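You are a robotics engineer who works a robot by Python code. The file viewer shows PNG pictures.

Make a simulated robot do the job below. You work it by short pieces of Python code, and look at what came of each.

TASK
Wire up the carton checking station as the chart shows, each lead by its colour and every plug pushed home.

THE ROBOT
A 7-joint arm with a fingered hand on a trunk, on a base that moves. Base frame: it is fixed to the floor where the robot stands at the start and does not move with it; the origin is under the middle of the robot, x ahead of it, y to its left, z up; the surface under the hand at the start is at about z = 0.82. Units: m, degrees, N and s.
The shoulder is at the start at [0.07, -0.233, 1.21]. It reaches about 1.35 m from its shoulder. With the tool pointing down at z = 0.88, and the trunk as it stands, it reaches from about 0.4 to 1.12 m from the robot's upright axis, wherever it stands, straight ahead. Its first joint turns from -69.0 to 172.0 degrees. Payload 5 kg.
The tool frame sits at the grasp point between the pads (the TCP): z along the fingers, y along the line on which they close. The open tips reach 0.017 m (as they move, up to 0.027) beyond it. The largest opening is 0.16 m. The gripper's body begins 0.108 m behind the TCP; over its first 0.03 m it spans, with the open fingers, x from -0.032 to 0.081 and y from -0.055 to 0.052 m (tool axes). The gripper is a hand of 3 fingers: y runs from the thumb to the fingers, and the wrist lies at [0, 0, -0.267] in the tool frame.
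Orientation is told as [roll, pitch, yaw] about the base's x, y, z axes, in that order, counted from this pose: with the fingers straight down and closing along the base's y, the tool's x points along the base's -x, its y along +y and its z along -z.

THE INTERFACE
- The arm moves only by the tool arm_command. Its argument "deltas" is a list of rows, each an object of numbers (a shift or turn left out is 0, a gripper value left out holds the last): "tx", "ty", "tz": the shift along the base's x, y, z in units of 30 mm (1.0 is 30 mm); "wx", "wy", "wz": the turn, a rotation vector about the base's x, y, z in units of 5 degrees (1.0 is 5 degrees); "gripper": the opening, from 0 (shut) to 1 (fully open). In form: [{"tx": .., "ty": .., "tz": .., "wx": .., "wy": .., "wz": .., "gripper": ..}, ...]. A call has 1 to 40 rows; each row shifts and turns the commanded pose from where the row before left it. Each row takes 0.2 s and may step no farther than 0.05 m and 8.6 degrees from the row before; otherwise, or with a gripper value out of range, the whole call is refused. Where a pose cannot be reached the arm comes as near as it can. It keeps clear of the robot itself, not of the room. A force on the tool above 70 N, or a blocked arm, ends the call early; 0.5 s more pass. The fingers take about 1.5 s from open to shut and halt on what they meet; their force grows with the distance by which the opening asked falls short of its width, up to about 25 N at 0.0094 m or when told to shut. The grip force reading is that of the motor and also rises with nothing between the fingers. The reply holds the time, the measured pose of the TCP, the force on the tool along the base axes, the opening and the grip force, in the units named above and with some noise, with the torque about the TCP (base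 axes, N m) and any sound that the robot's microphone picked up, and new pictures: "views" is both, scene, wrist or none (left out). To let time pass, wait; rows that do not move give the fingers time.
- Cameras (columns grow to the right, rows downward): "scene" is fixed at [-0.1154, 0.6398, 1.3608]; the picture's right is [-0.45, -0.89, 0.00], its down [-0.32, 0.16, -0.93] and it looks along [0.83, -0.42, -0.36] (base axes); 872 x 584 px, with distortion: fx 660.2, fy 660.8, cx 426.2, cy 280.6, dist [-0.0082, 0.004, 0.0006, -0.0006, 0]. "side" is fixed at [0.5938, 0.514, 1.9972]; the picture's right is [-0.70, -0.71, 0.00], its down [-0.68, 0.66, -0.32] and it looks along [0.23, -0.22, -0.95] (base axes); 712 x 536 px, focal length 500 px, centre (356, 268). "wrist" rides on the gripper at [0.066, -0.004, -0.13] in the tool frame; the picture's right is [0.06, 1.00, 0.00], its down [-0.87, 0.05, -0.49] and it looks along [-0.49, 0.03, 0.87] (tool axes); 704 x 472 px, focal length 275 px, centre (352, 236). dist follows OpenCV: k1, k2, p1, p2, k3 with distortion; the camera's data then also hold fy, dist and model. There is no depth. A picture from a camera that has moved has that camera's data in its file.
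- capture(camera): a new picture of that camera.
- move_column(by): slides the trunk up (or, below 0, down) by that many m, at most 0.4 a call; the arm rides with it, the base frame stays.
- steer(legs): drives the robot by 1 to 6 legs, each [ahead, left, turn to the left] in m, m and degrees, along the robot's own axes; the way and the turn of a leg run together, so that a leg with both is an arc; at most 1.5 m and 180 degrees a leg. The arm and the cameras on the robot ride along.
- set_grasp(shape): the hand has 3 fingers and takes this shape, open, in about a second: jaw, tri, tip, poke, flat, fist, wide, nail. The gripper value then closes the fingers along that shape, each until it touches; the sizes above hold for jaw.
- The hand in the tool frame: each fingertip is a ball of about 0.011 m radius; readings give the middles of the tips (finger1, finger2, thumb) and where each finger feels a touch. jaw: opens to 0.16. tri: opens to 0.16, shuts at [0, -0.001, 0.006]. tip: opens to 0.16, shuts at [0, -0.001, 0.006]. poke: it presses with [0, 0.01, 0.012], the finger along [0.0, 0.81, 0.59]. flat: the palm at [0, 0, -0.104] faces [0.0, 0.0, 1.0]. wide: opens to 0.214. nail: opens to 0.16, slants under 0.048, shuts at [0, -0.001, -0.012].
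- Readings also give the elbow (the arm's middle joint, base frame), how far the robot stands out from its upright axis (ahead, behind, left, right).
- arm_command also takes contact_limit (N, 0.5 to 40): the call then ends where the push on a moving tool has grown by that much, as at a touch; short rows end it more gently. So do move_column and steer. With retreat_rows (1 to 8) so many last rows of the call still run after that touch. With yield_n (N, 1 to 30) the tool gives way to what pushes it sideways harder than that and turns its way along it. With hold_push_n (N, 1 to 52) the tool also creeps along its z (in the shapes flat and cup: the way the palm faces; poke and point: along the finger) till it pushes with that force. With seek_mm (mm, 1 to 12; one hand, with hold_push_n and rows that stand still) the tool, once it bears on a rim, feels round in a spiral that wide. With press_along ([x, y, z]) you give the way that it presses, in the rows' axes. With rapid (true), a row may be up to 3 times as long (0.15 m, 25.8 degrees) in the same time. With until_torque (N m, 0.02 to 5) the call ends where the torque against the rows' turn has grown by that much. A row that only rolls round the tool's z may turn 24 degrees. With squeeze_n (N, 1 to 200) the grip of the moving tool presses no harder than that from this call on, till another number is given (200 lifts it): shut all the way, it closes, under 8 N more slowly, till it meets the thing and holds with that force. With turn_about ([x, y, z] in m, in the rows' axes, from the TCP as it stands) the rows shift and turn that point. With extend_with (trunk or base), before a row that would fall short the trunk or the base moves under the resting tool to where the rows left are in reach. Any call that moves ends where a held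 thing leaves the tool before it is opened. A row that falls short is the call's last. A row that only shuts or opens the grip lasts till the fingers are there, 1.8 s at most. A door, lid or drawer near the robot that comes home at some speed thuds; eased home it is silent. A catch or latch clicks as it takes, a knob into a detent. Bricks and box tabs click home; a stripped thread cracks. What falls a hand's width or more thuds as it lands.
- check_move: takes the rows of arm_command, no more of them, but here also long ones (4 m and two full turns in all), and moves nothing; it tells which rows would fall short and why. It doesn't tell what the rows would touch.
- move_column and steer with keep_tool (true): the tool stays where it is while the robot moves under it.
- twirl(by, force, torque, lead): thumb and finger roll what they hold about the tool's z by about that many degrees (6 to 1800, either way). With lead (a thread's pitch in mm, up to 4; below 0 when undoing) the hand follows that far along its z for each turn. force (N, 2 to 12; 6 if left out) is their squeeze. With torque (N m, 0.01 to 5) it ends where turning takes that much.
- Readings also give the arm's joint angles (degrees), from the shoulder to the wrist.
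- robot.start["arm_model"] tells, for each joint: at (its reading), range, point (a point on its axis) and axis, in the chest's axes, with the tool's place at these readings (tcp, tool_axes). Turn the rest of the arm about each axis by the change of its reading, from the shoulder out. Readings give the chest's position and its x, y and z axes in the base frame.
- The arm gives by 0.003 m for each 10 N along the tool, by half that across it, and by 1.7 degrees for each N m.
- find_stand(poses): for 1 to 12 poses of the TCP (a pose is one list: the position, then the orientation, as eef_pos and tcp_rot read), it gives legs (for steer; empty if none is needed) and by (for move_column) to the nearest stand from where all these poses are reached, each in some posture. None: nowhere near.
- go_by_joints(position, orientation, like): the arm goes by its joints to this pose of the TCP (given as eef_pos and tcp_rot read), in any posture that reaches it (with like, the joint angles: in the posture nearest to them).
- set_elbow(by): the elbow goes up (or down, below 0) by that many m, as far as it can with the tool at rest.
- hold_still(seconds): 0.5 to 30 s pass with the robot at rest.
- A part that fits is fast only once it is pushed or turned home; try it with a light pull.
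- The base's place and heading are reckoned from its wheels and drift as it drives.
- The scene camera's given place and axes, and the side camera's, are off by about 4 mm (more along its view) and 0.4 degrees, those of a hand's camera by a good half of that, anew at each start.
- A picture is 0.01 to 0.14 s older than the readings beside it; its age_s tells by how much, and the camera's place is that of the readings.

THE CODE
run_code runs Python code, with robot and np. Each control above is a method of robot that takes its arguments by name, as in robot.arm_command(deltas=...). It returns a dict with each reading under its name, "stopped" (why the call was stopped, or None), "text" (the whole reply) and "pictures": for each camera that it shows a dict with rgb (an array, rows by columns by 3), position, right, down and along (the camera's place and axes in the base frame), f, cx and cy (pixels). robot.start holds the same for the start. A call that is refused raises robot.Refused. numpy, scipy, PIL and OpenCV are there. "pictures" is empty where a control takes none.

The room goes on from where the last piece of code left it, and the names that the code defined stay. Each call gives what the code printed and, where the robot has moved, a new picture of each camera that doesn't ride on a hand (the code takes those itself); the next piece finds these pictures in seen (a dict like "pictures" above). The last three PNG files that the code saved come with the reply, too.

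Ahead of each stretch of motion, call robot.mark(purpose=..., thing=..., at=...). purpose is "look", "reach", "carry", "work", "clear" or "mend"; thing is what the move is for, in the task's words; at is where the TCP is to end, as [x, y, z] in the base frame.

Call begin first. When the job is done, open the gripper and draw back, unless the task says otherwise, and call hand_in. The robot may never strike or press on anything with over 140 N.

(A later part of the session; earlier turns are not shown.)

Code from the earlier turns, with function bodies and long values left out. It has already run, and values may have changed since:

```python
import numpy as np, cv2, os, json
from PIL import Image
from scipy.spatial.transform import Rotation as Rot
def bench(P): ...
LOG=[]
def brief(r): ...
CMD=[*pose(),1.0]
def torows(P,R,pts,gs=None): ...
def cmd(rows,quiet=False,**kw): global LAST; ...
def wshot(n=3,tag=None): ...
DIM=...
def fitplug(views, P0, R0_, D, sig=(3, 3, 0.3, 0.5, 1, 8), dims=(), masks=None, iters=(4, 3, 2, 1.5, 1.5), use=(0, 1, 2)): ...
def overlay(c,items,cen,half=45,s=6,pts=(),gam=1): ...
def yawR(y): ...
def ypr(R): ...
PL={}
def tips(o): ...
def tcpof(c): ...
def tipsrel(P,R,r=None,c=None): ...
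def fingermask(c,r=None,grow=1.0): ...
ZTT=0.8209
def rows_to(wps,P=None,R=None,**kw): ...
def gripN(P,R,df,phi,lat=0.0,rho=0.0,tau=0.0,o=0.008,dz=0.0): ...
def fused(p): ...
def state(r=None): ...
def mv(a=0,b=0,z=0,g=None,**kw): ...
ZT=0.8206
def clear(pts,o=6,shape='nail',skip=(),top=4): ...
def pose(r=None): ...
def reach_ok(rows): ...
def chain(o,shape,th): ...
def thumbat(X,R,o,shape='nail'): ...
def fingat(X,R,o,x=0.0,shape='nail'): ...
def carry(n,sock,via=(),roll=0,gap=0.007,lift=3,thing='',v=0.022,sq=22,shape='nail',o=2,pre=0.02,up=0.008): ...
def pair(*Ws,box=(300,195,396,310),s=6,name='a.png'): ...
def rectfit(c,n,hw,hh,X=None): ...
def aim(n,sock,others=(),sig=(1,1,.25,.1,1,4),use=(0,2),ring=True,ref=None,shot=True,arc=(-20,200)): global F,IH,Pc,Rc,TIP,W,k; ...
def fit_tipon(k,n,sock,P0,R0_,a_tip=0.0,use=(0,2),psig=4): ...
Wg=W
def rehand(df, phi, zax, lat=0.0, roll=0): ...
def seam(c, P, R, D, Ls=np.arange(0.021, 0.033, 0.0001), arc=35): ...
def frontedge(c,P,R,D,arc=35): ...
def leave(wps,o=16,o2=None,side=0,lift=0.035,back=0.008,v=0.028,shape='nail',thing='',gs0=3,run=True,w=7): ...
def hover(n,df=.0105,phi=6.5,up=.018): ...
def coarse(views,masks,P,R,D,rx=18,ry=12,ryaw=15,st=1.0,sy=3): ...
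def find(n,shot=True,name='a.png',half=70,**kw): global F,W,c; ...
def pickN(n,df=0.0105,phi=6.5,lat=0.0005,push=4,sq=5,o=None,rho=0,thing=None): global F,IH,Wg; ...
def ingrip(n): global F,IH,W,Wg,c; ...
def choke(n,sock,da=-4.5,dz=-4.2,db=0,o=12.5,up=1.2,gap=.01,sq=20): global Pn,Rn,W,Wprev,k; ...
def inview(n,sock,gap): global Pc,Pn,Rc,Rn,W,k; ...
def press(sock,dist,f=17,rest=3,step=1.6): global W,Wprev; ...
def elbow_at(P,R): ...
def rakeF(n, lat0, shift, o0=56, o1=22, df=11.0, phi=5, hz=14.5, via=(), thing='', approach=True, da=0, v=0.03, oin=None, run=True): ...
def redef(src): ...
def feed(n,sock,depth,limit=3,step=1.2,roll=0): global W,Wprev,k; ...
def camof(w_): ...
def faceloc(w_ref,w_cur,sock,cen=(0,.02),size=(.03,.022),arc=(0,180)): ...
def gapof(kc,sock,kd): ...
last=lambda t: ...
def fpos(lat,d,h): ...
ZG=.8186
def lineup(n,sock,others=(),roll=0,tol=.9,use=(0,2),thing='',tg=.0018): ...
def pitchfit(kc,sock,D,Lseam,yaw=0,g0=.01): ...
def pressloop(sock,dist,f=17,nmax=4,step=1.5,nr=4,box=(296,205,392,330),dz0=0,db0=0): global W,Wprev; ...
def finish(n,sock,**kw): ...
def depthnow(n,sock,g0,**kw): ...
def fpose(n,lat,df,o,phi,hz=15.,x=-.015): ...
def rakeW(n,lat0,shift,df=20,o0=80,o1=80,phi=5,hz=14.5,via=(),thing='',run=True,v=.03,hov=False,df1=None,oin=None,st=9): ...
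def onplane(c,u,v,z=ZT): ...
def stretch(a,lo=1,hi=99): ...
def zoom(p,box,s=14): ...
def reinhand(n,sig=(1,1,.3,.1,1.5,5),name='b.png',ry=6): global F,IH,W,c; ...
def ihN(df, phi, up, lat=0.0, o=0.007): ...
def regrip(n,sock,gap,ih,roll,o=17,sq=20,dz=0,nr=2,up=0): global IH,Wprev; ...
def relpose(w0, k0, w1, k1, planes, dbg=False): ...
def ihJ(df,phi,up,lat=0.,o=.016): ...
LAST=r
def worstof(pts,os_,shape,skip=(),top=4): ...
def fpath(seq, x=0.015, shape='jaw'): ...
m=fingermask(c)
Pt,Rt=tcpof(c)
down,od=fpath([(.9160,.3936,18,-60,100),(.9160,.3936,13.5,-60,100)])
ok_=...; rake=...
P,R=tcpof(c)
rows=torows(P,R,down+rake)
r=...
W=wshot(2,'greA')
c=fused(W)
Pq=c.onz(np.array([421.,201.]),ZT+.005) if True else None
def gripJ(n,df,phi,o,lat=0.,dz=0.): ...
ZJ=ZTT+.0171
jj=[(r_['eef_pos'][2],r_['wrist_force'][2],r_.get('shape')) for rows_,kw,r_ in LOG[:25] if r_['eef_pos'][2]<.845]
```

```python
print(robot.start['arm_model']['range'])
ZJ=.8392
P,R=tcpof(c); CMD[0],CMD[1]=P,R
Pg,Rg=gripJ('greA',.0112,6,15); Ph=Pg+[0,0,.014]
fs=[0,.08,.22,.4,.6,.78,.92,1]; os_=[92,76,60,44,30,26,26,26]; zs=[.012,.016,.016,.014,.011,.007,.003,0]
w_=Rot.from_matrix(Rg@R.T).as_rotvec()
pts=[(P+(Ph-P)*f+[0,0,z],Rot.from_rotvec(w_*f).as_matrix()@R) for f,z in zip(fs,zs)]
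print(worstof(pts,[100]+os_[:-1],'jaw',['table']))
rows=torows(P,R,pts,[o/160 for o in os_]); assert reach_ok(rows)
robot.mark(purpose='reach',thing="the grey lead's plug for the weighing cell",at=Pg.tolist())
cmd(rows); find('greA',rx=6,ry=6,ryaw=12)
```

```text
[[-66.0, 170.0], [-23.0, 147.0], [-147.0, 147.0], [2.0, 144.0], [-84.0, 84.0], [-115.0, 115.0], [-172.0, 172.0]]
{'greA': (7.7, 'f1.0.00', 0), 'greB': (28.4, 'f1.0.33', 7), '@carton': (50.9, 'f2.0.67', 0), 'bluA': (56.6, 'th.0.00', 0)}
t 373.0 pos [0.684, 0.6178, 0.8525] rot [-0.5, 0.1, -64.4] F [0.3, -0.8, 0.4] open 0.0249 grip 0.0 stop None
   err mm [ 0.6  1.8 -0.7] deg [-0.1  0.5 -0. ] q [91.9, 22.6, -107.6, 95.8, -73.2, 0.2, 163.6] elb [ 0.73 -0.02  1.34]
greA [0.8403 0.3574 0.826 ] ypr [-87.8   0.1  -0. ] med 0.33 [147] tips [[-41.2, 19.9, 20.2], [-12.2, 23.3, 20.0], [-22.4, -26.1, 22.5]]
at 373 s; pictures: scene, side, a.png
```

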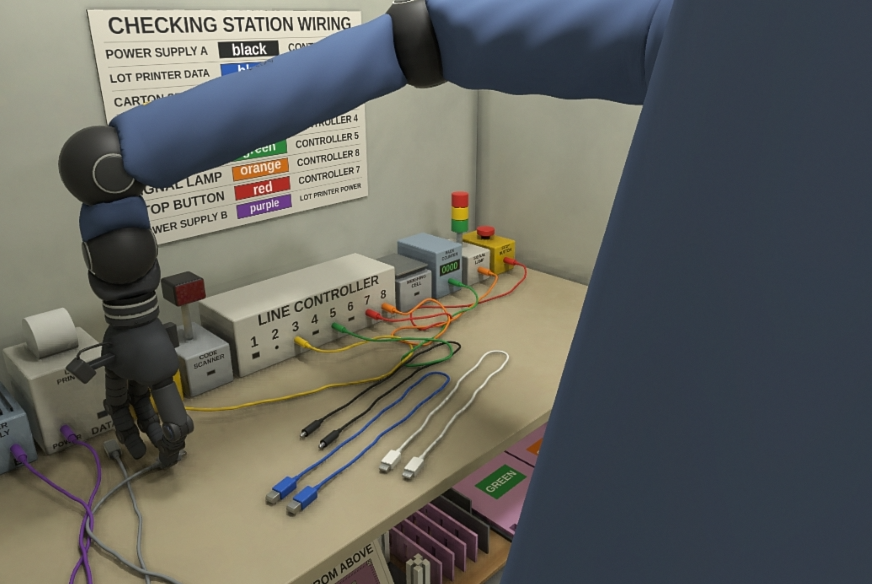

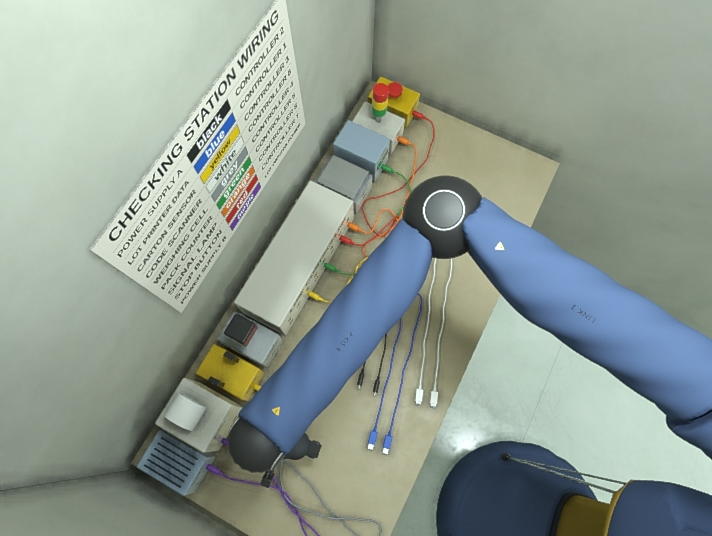

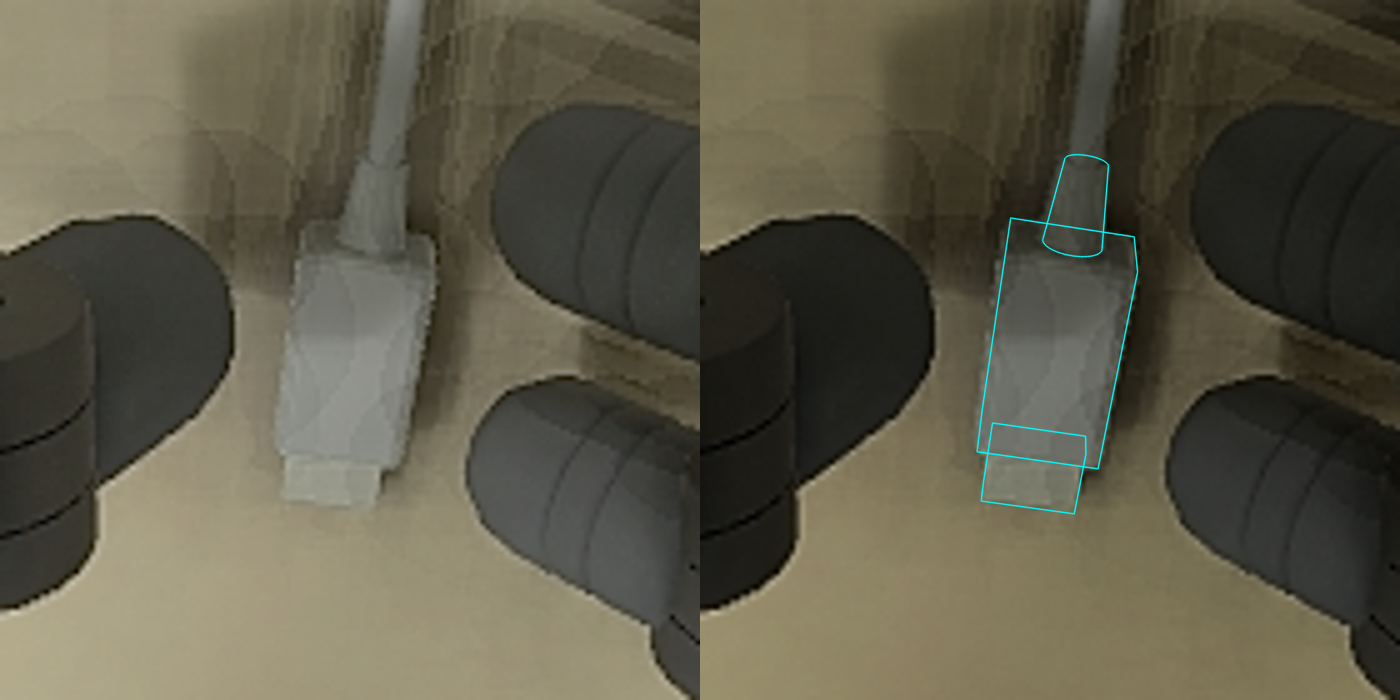

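```python
def pickJ(n,df=.0112,phi=6,lat=0.,push=4,sq=6,thing=None,o=15):
    global ZG
    P,R=tcpof(fused(W)); CMD[0],CMD[1]=P,R
    Pg,Rg=gripJ(n,df,phi,o,lat)
    robot.mark(purpose='reach',thing=thing or n,at=Pg.tolist())
    rows=rows_to(([(Pg+[0,0,0.010],Rg)] if P[2]>Pg[2]+.012 else [])+[(Pg+[0,0,0.0005],Rg)],P,R,v=0.007,w=3,ramp=1,blend=0.004)
    r=cmd(rows,quiet=True)
    r=cmd([{},{}],hold_push_n=push,quiet=True); print('down',r['eef_pos'],r['wrist_force'],r.get('touch'))
    r=cmd([dict(gripper=0),{},{},{}],hold_push_n=push,squeeze_n=sq); state(); print(r['fingertips'])
    ZG=None; ingrip(n); ZG=.8186
pickJ('greA',thing="the grey lead's plug for the weighing cell")
```

```text
down [0.6847, 0.616, 0.8381] [-0.4, -0.3, 5.2] [None, None, [-0.0011, -0.0286, 0.0181]]
t 376.4 pos [0.6845, 0.6162, 0.8385] rot [0.2, 0.1, -63.9] F [0.1, 0.3, 2.6] open 0.0068 grip 6.1 stop None
   err mm [ 0.1 -0.9 -1.2] deg [ 0.2 -0.1  0.1] q [90.9, 22.6, -107.9, 95.6, -72.4, -1.3, 162.9] elb [ 0.74 -0.02  1.33]
   F bench [0.2 0.3 2.6] mean [-0.61, -0.63, 3.79] touch [[0.0132, 0.0036, 0.0126], [-0.0139, 0.0069, 0.0082], [-0.0009, -0.0095, 0.0093]] | []
[[0.0149, 0.0106, 0.0055], [-0.0148, 0.0158, 0.0069], [-0.0001, -0.0162, 0.0049]]
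greA ypr [-87.1   0.1  -0. ] med 0.21 [87] tips [[-39.5, 8.9, 8.0], [-10.5, 16.9, 6.7], [-22.1, -16.4, 8.5]]
in hand [-23.6  -2.   13.5] [-5.4  0.1 -0.2]
at 377 s; pictures: scene, side, b.png
```

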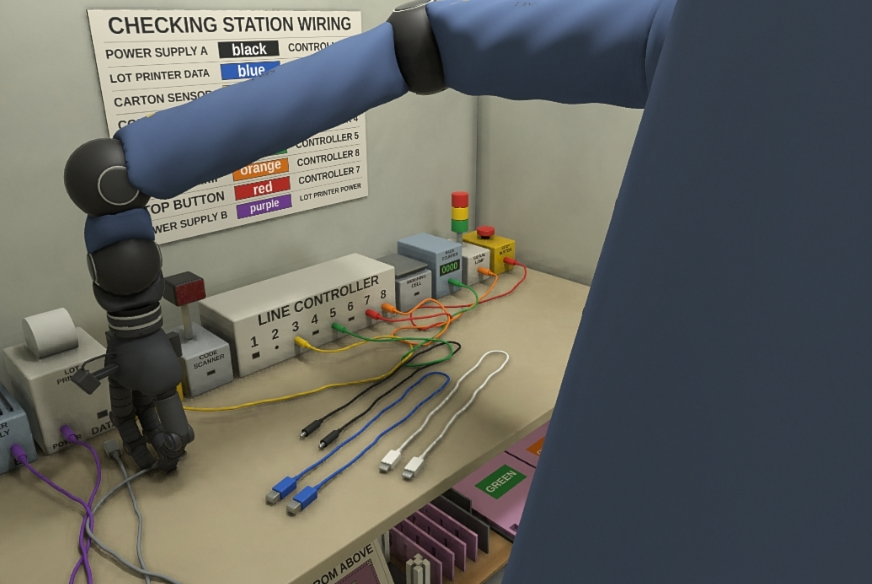

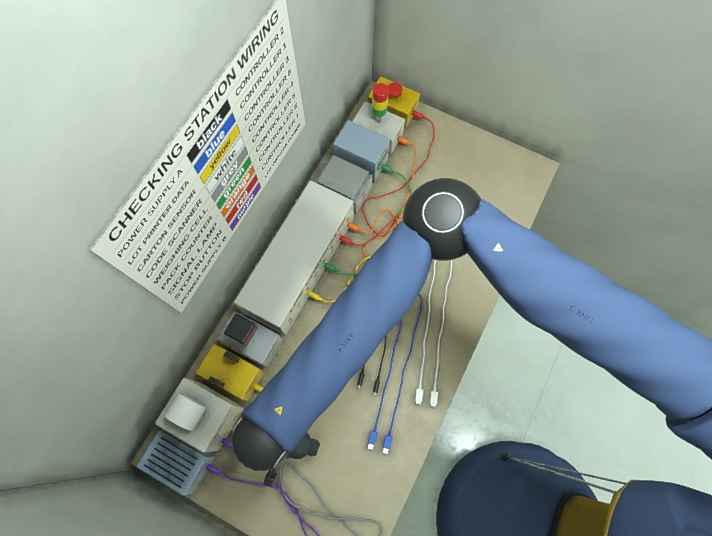

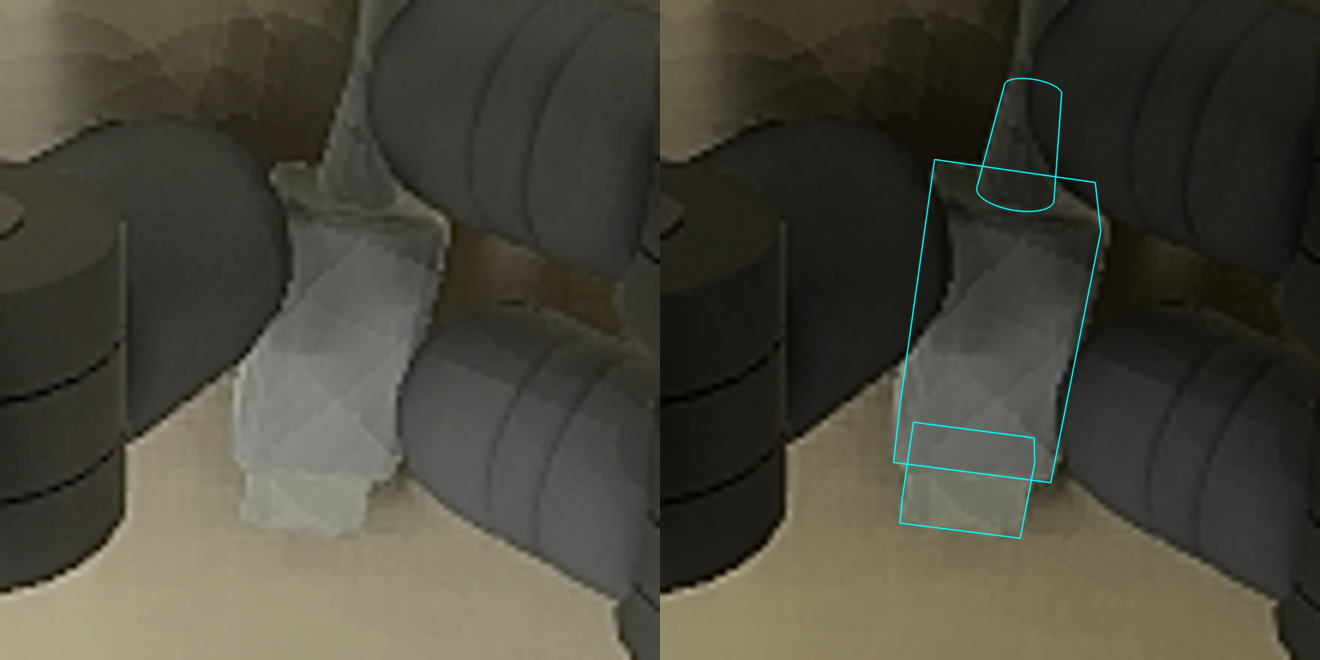

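```python
robot.mark(purpose='carry',thing='grey lead to the weighing cell',at=(pose()[0]+[0,0,.024]).tolist())
CMD[0],CMD[1]=pose()
r=cmd([mv(z=6),mv(z=8),mv(z=8)]); state(); print(r['fingertips'])
W=wshot(3,'held greA'); pair(Wg,W,box=(300,150,400,270))
```

```text
t 379.0 pos [0.6859, 0.6163, 0.8584] rot [0.1, 0.2, -63.7] F [-0.4, -0.7, -0.4] open 0.0037 grip 6.1 stop None
   err mm [ 1.4 -0.3 -2.1] deg [0.  0.1 0.2] q [91.9, 23.0, -106.9, 96.5, -73.7, -0.6, 163.3] elb [ 0.74 -0.02  1.34]
   F bench [-0.6 -0.5 -0.4] mean None touch [[0.01, 0.0051, 0.0172], [-0.0098, 0.0089, 0.0166], [-0.0011, -0.004, 0.0092]] | []
[[0.0155, 0.0088, 0.0047], [-0.0144, 0.0126, 0.0059], [0.0, -0.0125, 0.0027]]
at 379 s; pictures: scene, side, a.png
```

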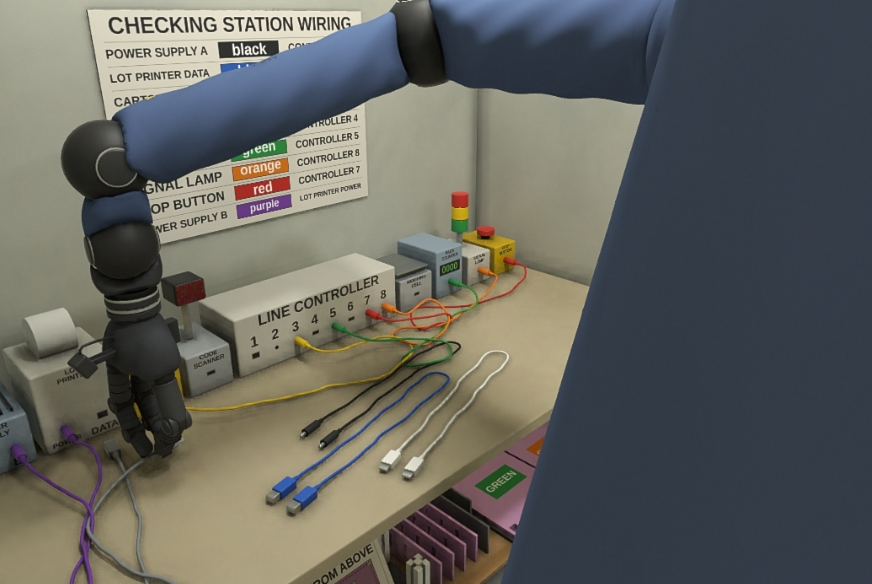

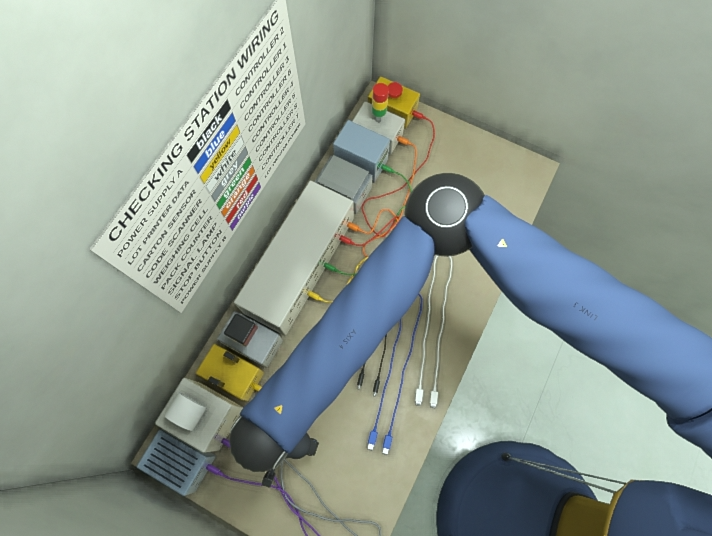

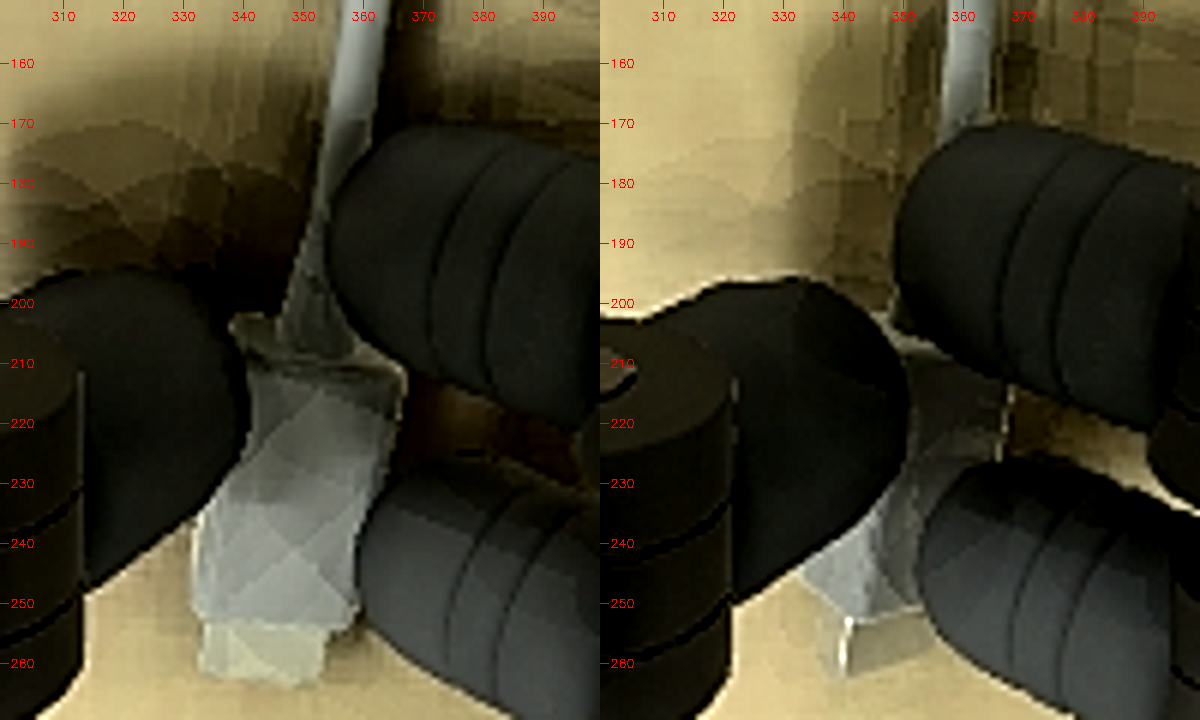

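```python
P,R=pose(); CMD[0],CMD[1]=P,R
robot.mark(purpose='mend',thing='set the tilted grey plug back down and take the nail shape',at=(P+[0,0,.008]).tolist())
r=cmd([mv(z=-7),mv(z=-7),mv(z=-1,g=30),{},mv(z=8),mv(z=12)]); state()
r=robot.set_grasp(shape='nail'); LAST=r; brief(r)
find('greA',rx=10,ry=10,ryaw=20,half=70)
```

```text
t 380.7 pos [0.6837, 0.6168, 0.8651] rot [0.3, 0.2, -63.9] F [0.3, -0.5, 1.0] open 0.0307 grip 0.1 stop None
   err mm [-1.9  1.1  1.7] deg [ 0.1 -0.2 -0.2] q [93.6, 22.9, -108.0, 97.3, -73.0, 0.6, 164.1] elb [ 0.74 -0.02  1.35]
   F bench [ 0.1 -0.6  1. ] mean None touch None | []
t 381.6 pos [0.6846, 0.6167, 0.8651] rot [0.2, 0.2, -63.9] F [-0.7, 0.2, -0.2] open 0.159 grip 0.1 stop None
greA [0.8527 0.3576 0.826 ] ypr [-77.6   0.1   0. ] med 0.23 [140] tips [[-34.3, 81.1, 32.3], [-4.5, 79.0, 32.1], [-31.6, -97.8, 32.1]]
at 382 s; pictures: scene, side, a.png
```

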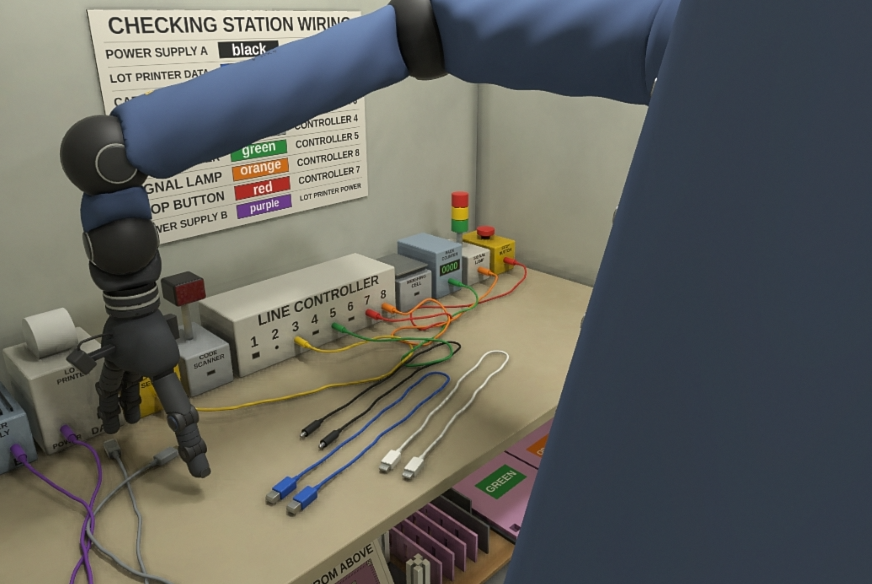

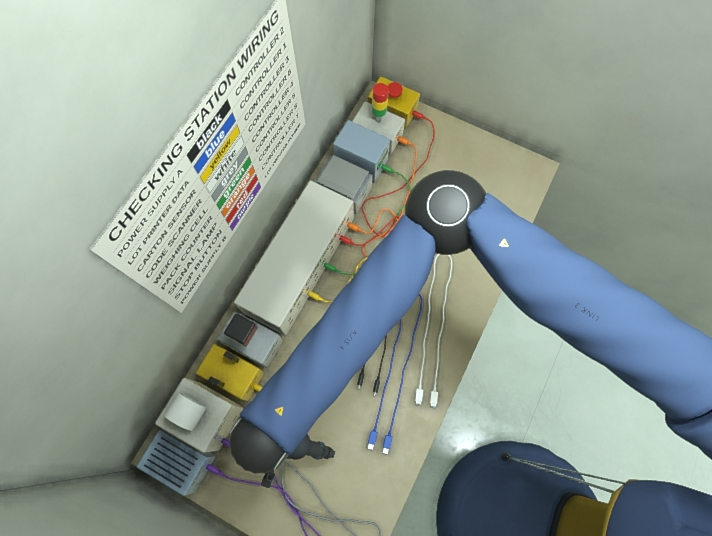

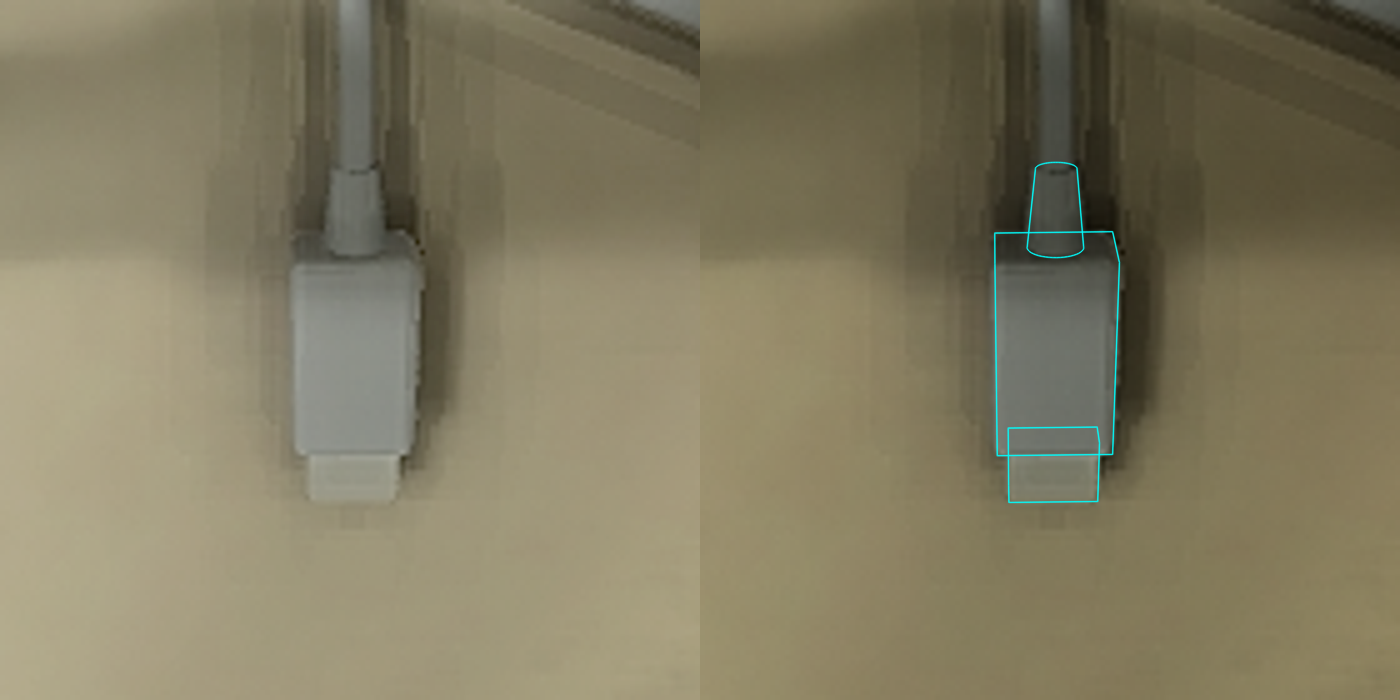

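```python
Pg,Rg=gripN(*PL['greA'],.0112,7,lat=.0003); print(clear([(Pg,Rg)],o=23,skip=['table']))
P,R=tcpof(c); CMD[0],CMD[1]=P,R; Ph=Pg+[0,0,.018]
w_=Rot.from_matrix(Rg@R.T).as_rotvec(); fh=[.1,.25,.45,.65,.82,.94,1,1]; fz=[0,0,0,.05,.2,.45,.78,1]
pts=[(np.r_[(P+(Ph-P)*f)[:2],P[2]+(Ph-P)[2]*g],Rot.from_rotvec(w_*f).as_matrix()@R) for f,g in zip(fh,fz)]
rows=torows(P,R,pts); rows[0]['gripper']=23/160
robot.mark(purpose='reach',thing="the grey lead's plug for controller 4",at=Pg.tolist())
cmd(rows); find('greA',rx=5,ry=5,ryaw=9); find('greB',shot=False,rx=5,ry=5,ryaw=9,name='b.png')
Pg,Rg=gripN(*PL['greA'],.0112,7,lat=.0003); print(clear([(Pg,Rg)],o=23,skip=['table']))
```

```text
{'greB': (1.1, 'f1.1.00'), 'greA': (5.1, 'th.0.00'), '@prP': (35.5, 'f1.2.00'), 'pr': (41.2, 'f2.2.00')}
t 383.8 pos [0.6918, 0.619, 0.8353] rot [0.0, 0.2, -52.9] F [-0.3, 0.0, 0.2] open 0.0377 grip 0.0 stop None
   err mm [-0.2 -0.  -0.9] deg [ 0.1  0.1 -0.1] q [92.8, 21.8, -110.6, 94.9, -70.4, 0.6, 151.8] elb [ 0.74 -0.01  1.34]
greA [0.8526 0.3566 0.826 ] ypr [-78.2   0.2  -0. ] med 0.35 [151] tips [[-43.0, 19.3, 22.1], [-13.2, 23.6, 21.8], [-20.5, -31.9, 22.5]]
greB [0.9308 0.4117 0.8259] ypr [-7.8 -0.   0. ] med 0.11 [57] tips [[-66.2, -18.2, 22.3], [-52.2, -44.9, 21.8], [-106.8, -56.7, 22.6]]
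{'greB': (3.1, 'f1.1.00'), 'greA': (5.1, 'th.0.00'), '@prP': (36.3, 'f1.2.00'), 'pr': (40.9, 'f2.2.00')}
at 384 s; pictures: scene, side, a.png, b.png
```

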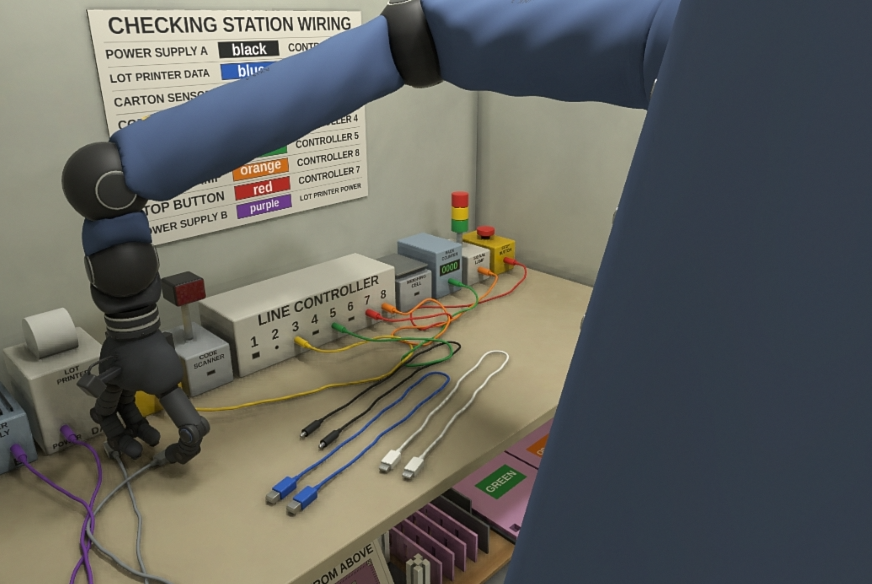

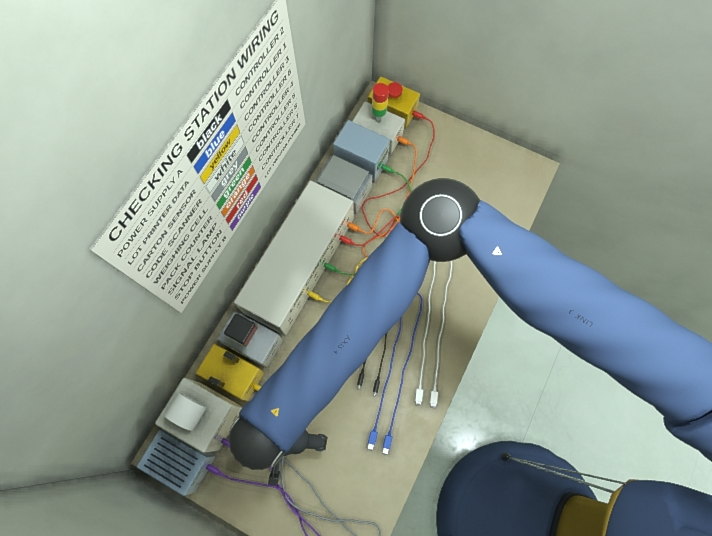

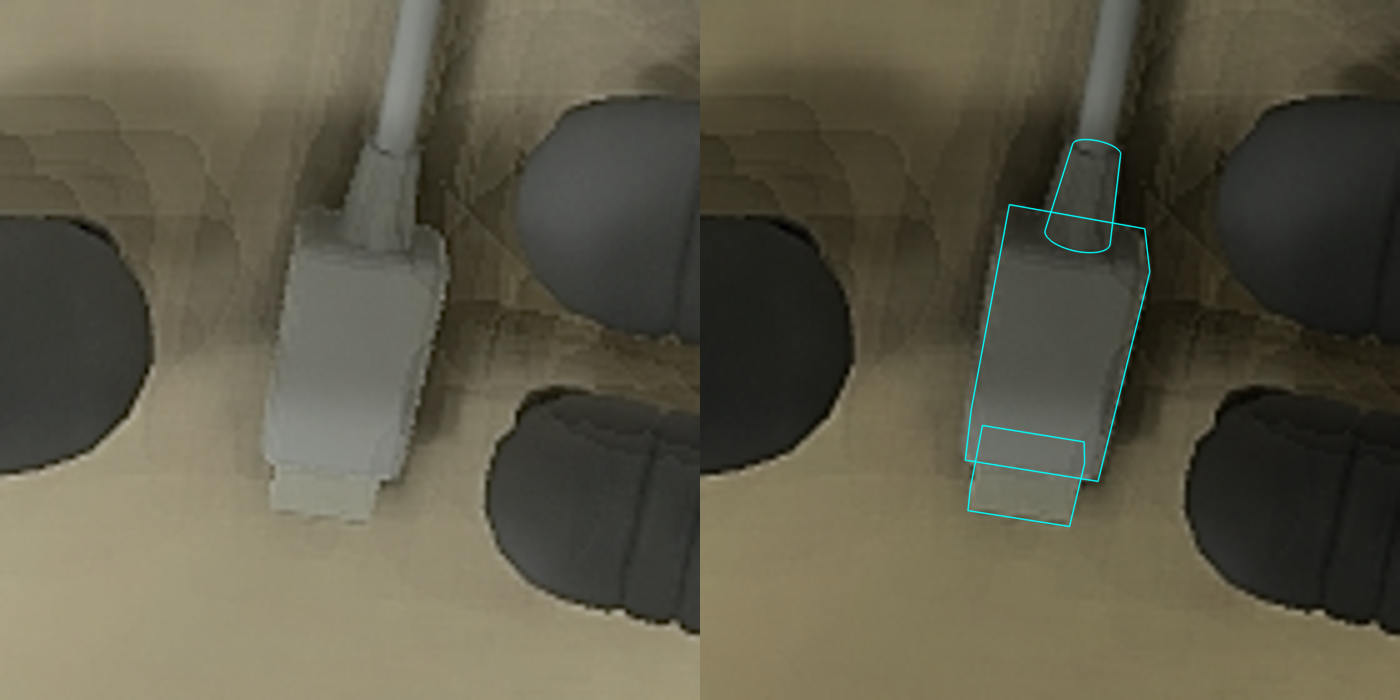

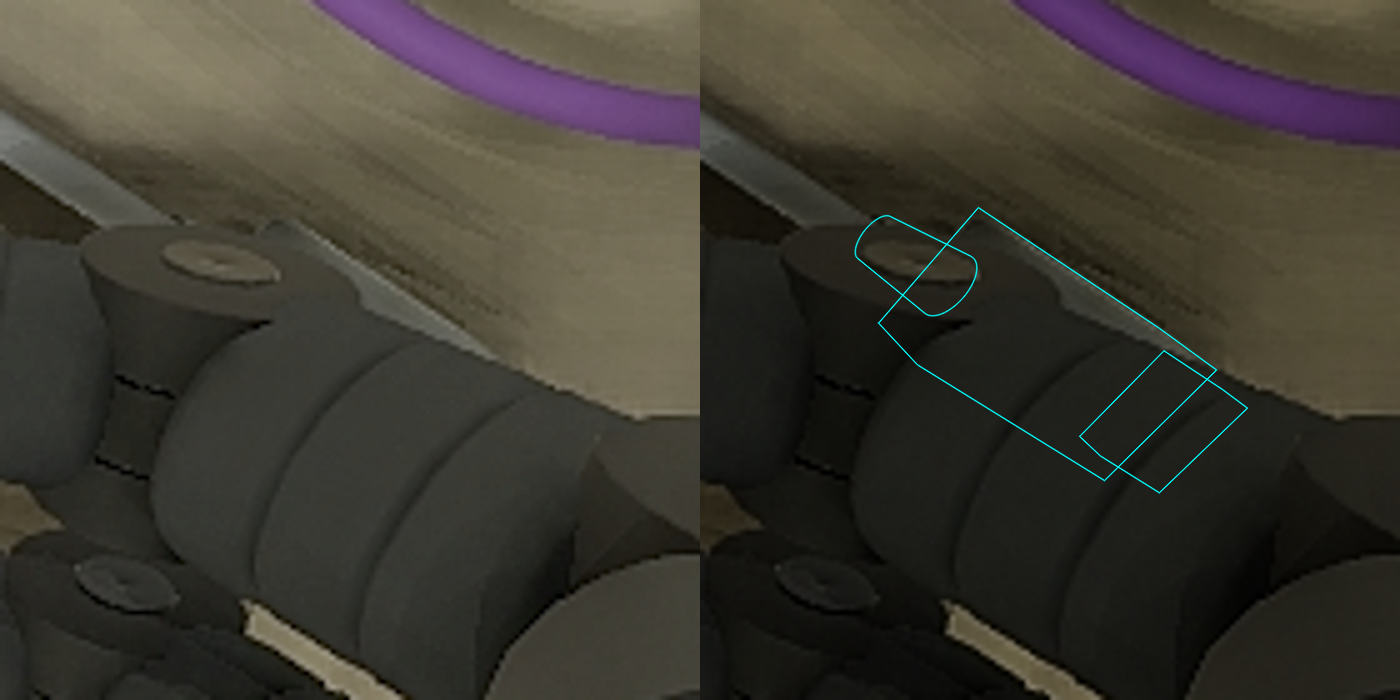

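```python
pickN('greA',df=.0112,phi=7,lat=.0003,sq=6,thing="the grey lead's plug for controller 4")
if LAST['finger_force']>3:
    robot.mark(purpose='carry',thing='draw the grey lead free of the purple one',at=(pose()[0]+[0,0,.024]).tolist())
    CMD[0],CMD[1]=pose(); r=cmd([mv(z=7),mv(z=8),mv(z=9)]); state(); print(r['fingertips'])
    W=wshot(3,'held greA'); pair(Wg,W,box=(300,185,400,305))
```

```text
down [0.6922, 0.619, 0.8194] [-0.2, -1.4, 7.1] [[0.0146, 0.0166, -0.0012], [-0.0168, 0.0187, -0.0006], [-0.0013, -0.0228, -0.0009]]
t 386.7 pos [0.6918, 0.6199, 0.8184] rot [0.0, 0.2, -53.5] F [0.0, 1.1, 3.4] open 0.0108 grip 0.4 stop None
   err mm [-0.1  1.7 -0.8] deg [ 0.   0.  -0.1] q [91.4, 21.6, -110.7, 93.8, -69.7, -0.2, 151.6] elb [ 0.74 -0.01  1.33]
   F bench [0.3 1.  3.4] mean [0.48, 0.12, 4.29] touch [[0.0158, 0.0093, -0.0033], [-0.0153, 0.0142, -0.0045], [-0.0004, -0.0129, -0.0083]] | []
greA ypr [-71.2   0.4  -0. ] med 0.4 [118] tips [[-39.1, 10.6, 4.7], [-9.7, 18.5, 4.5], [-24.3, -18.9, 5.7]]
in hand [-24.4  -1.   -7.2] [ 0.1  0.2 -0. ]
at 387 s; pictures: scene, side, b.png
```

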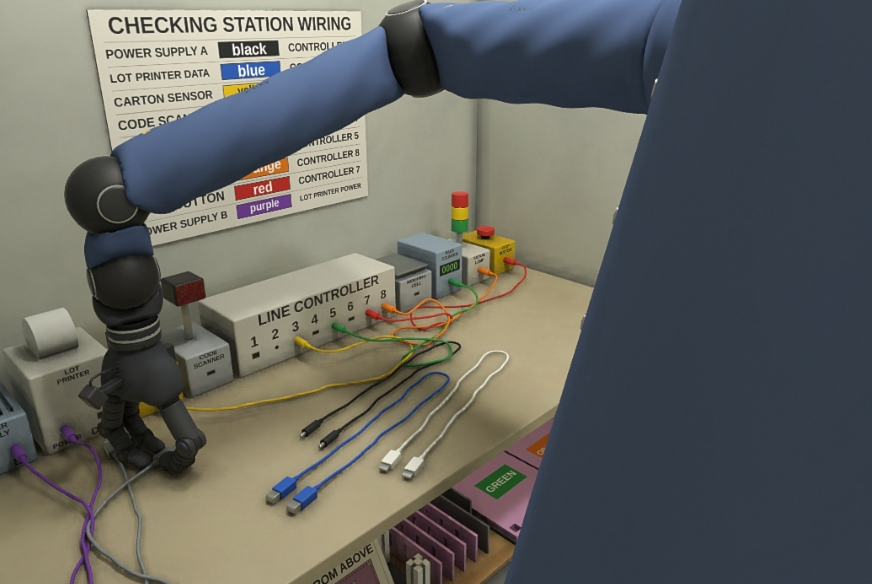

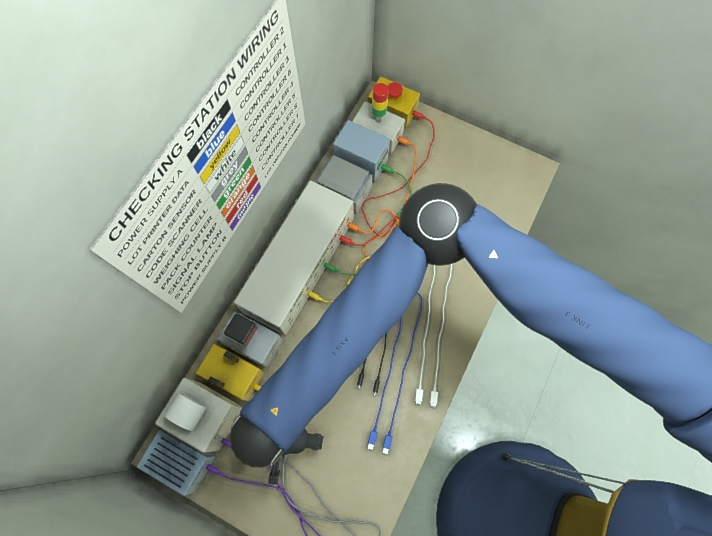

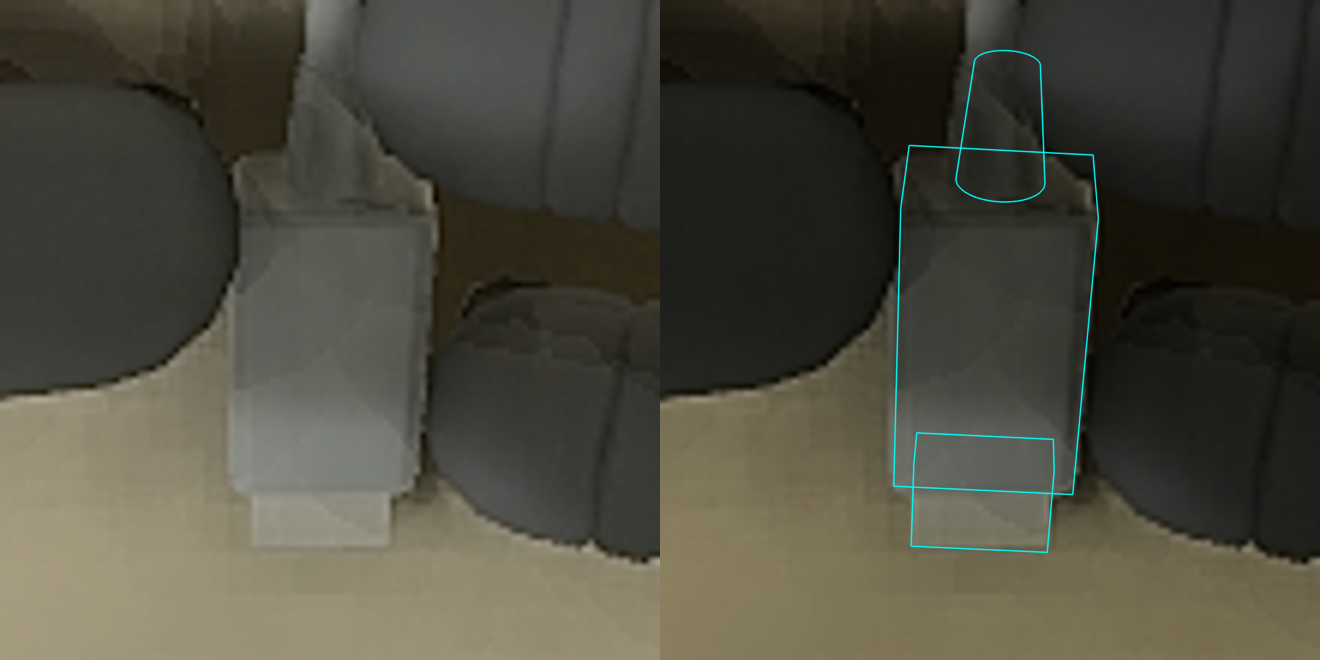

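```python
r=cmd([{}],hold_push_n=4); state(); print(r['fingertips']); ingrip('greA')
if LAST['finger_force']>3:
    robot.mark(purpose='carry',thing='draw the grey lead free of the purple one',at=(pose()[0]+[0,0,.024]).tolist())
    CMD[0],CMD[1]=pose(); r=cmd([mv(z=7),mv(z=8),mv(z=9)]); state(); print(r['fingertips'])
    W=wshot(3,'held greA'); pair(Wg,W,box=(300,185,400,305))
```

```text
t 387.2 pos [0.6916, 0.6197, 0.8179] rot [0.0, 0.2, -53.5] F [0.2, 1.7, 3.0] open 0.0101 grip 6.0 stop None
   err mm [-0.4  1.6 -1.3] deg [ 0.   0.  -0.1] q [91.4, 21.6, -110.7, 93.8, -69.7, -0.2, 151.6] elb [ 0.74 -0.01  1.33]
   F bench [0.7 1.6 3. ] mean None touch [[0.0143, 0.0048, -0.006], [-0.0148, 0.0112, -0.008], [0.0, -0.0092, -0.0132]] | []
[[0.0147, 0.0095, -0.0121], [-0.0147, 0.0174, -0.0118], [0.0001, -0.0196, -0.0142]]
greA ypr [-69.    0.4   0. ] med 0.34 [122] tips [[-39.1, 11.7, 4.4], [-9.4, 18.4, 4.2], [-25.7, -18.0, 6.6]]
in hand [-24.8  -0.6  -7.5] [2.3 0.2 0. ]
t 388.3 pos [0.6922, 0.619, 0.8419] rot [-0.1, 0.2, -53.5] F [0.9, -0.2, -0.7] open 0.0098 grip 6.4 stop None
   err mm [ 0.4 -0.8  0. ] deg [-0.1  0.1  0. ] q [92.7, 22.1, -109.7, 94.8, -71.2, 0.7, 152.1] elb [ 0.74 -0.01  1.34]
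   F bench [ 0.8 -0.5 -0.7] mean None touch [[0.013, 0.0016, -0.0086], [-0.015, 0.008, -0.0136], [0.0005, -0.0097, -0.0123]] | []
[[0.0147, 0.0095, -0.0121], [-0.0147, 0.0174, -0.0118], [0.0001, -0.0196, -0.0142]]
at 388 s; pictures: scene, side, b.png, a.png
```

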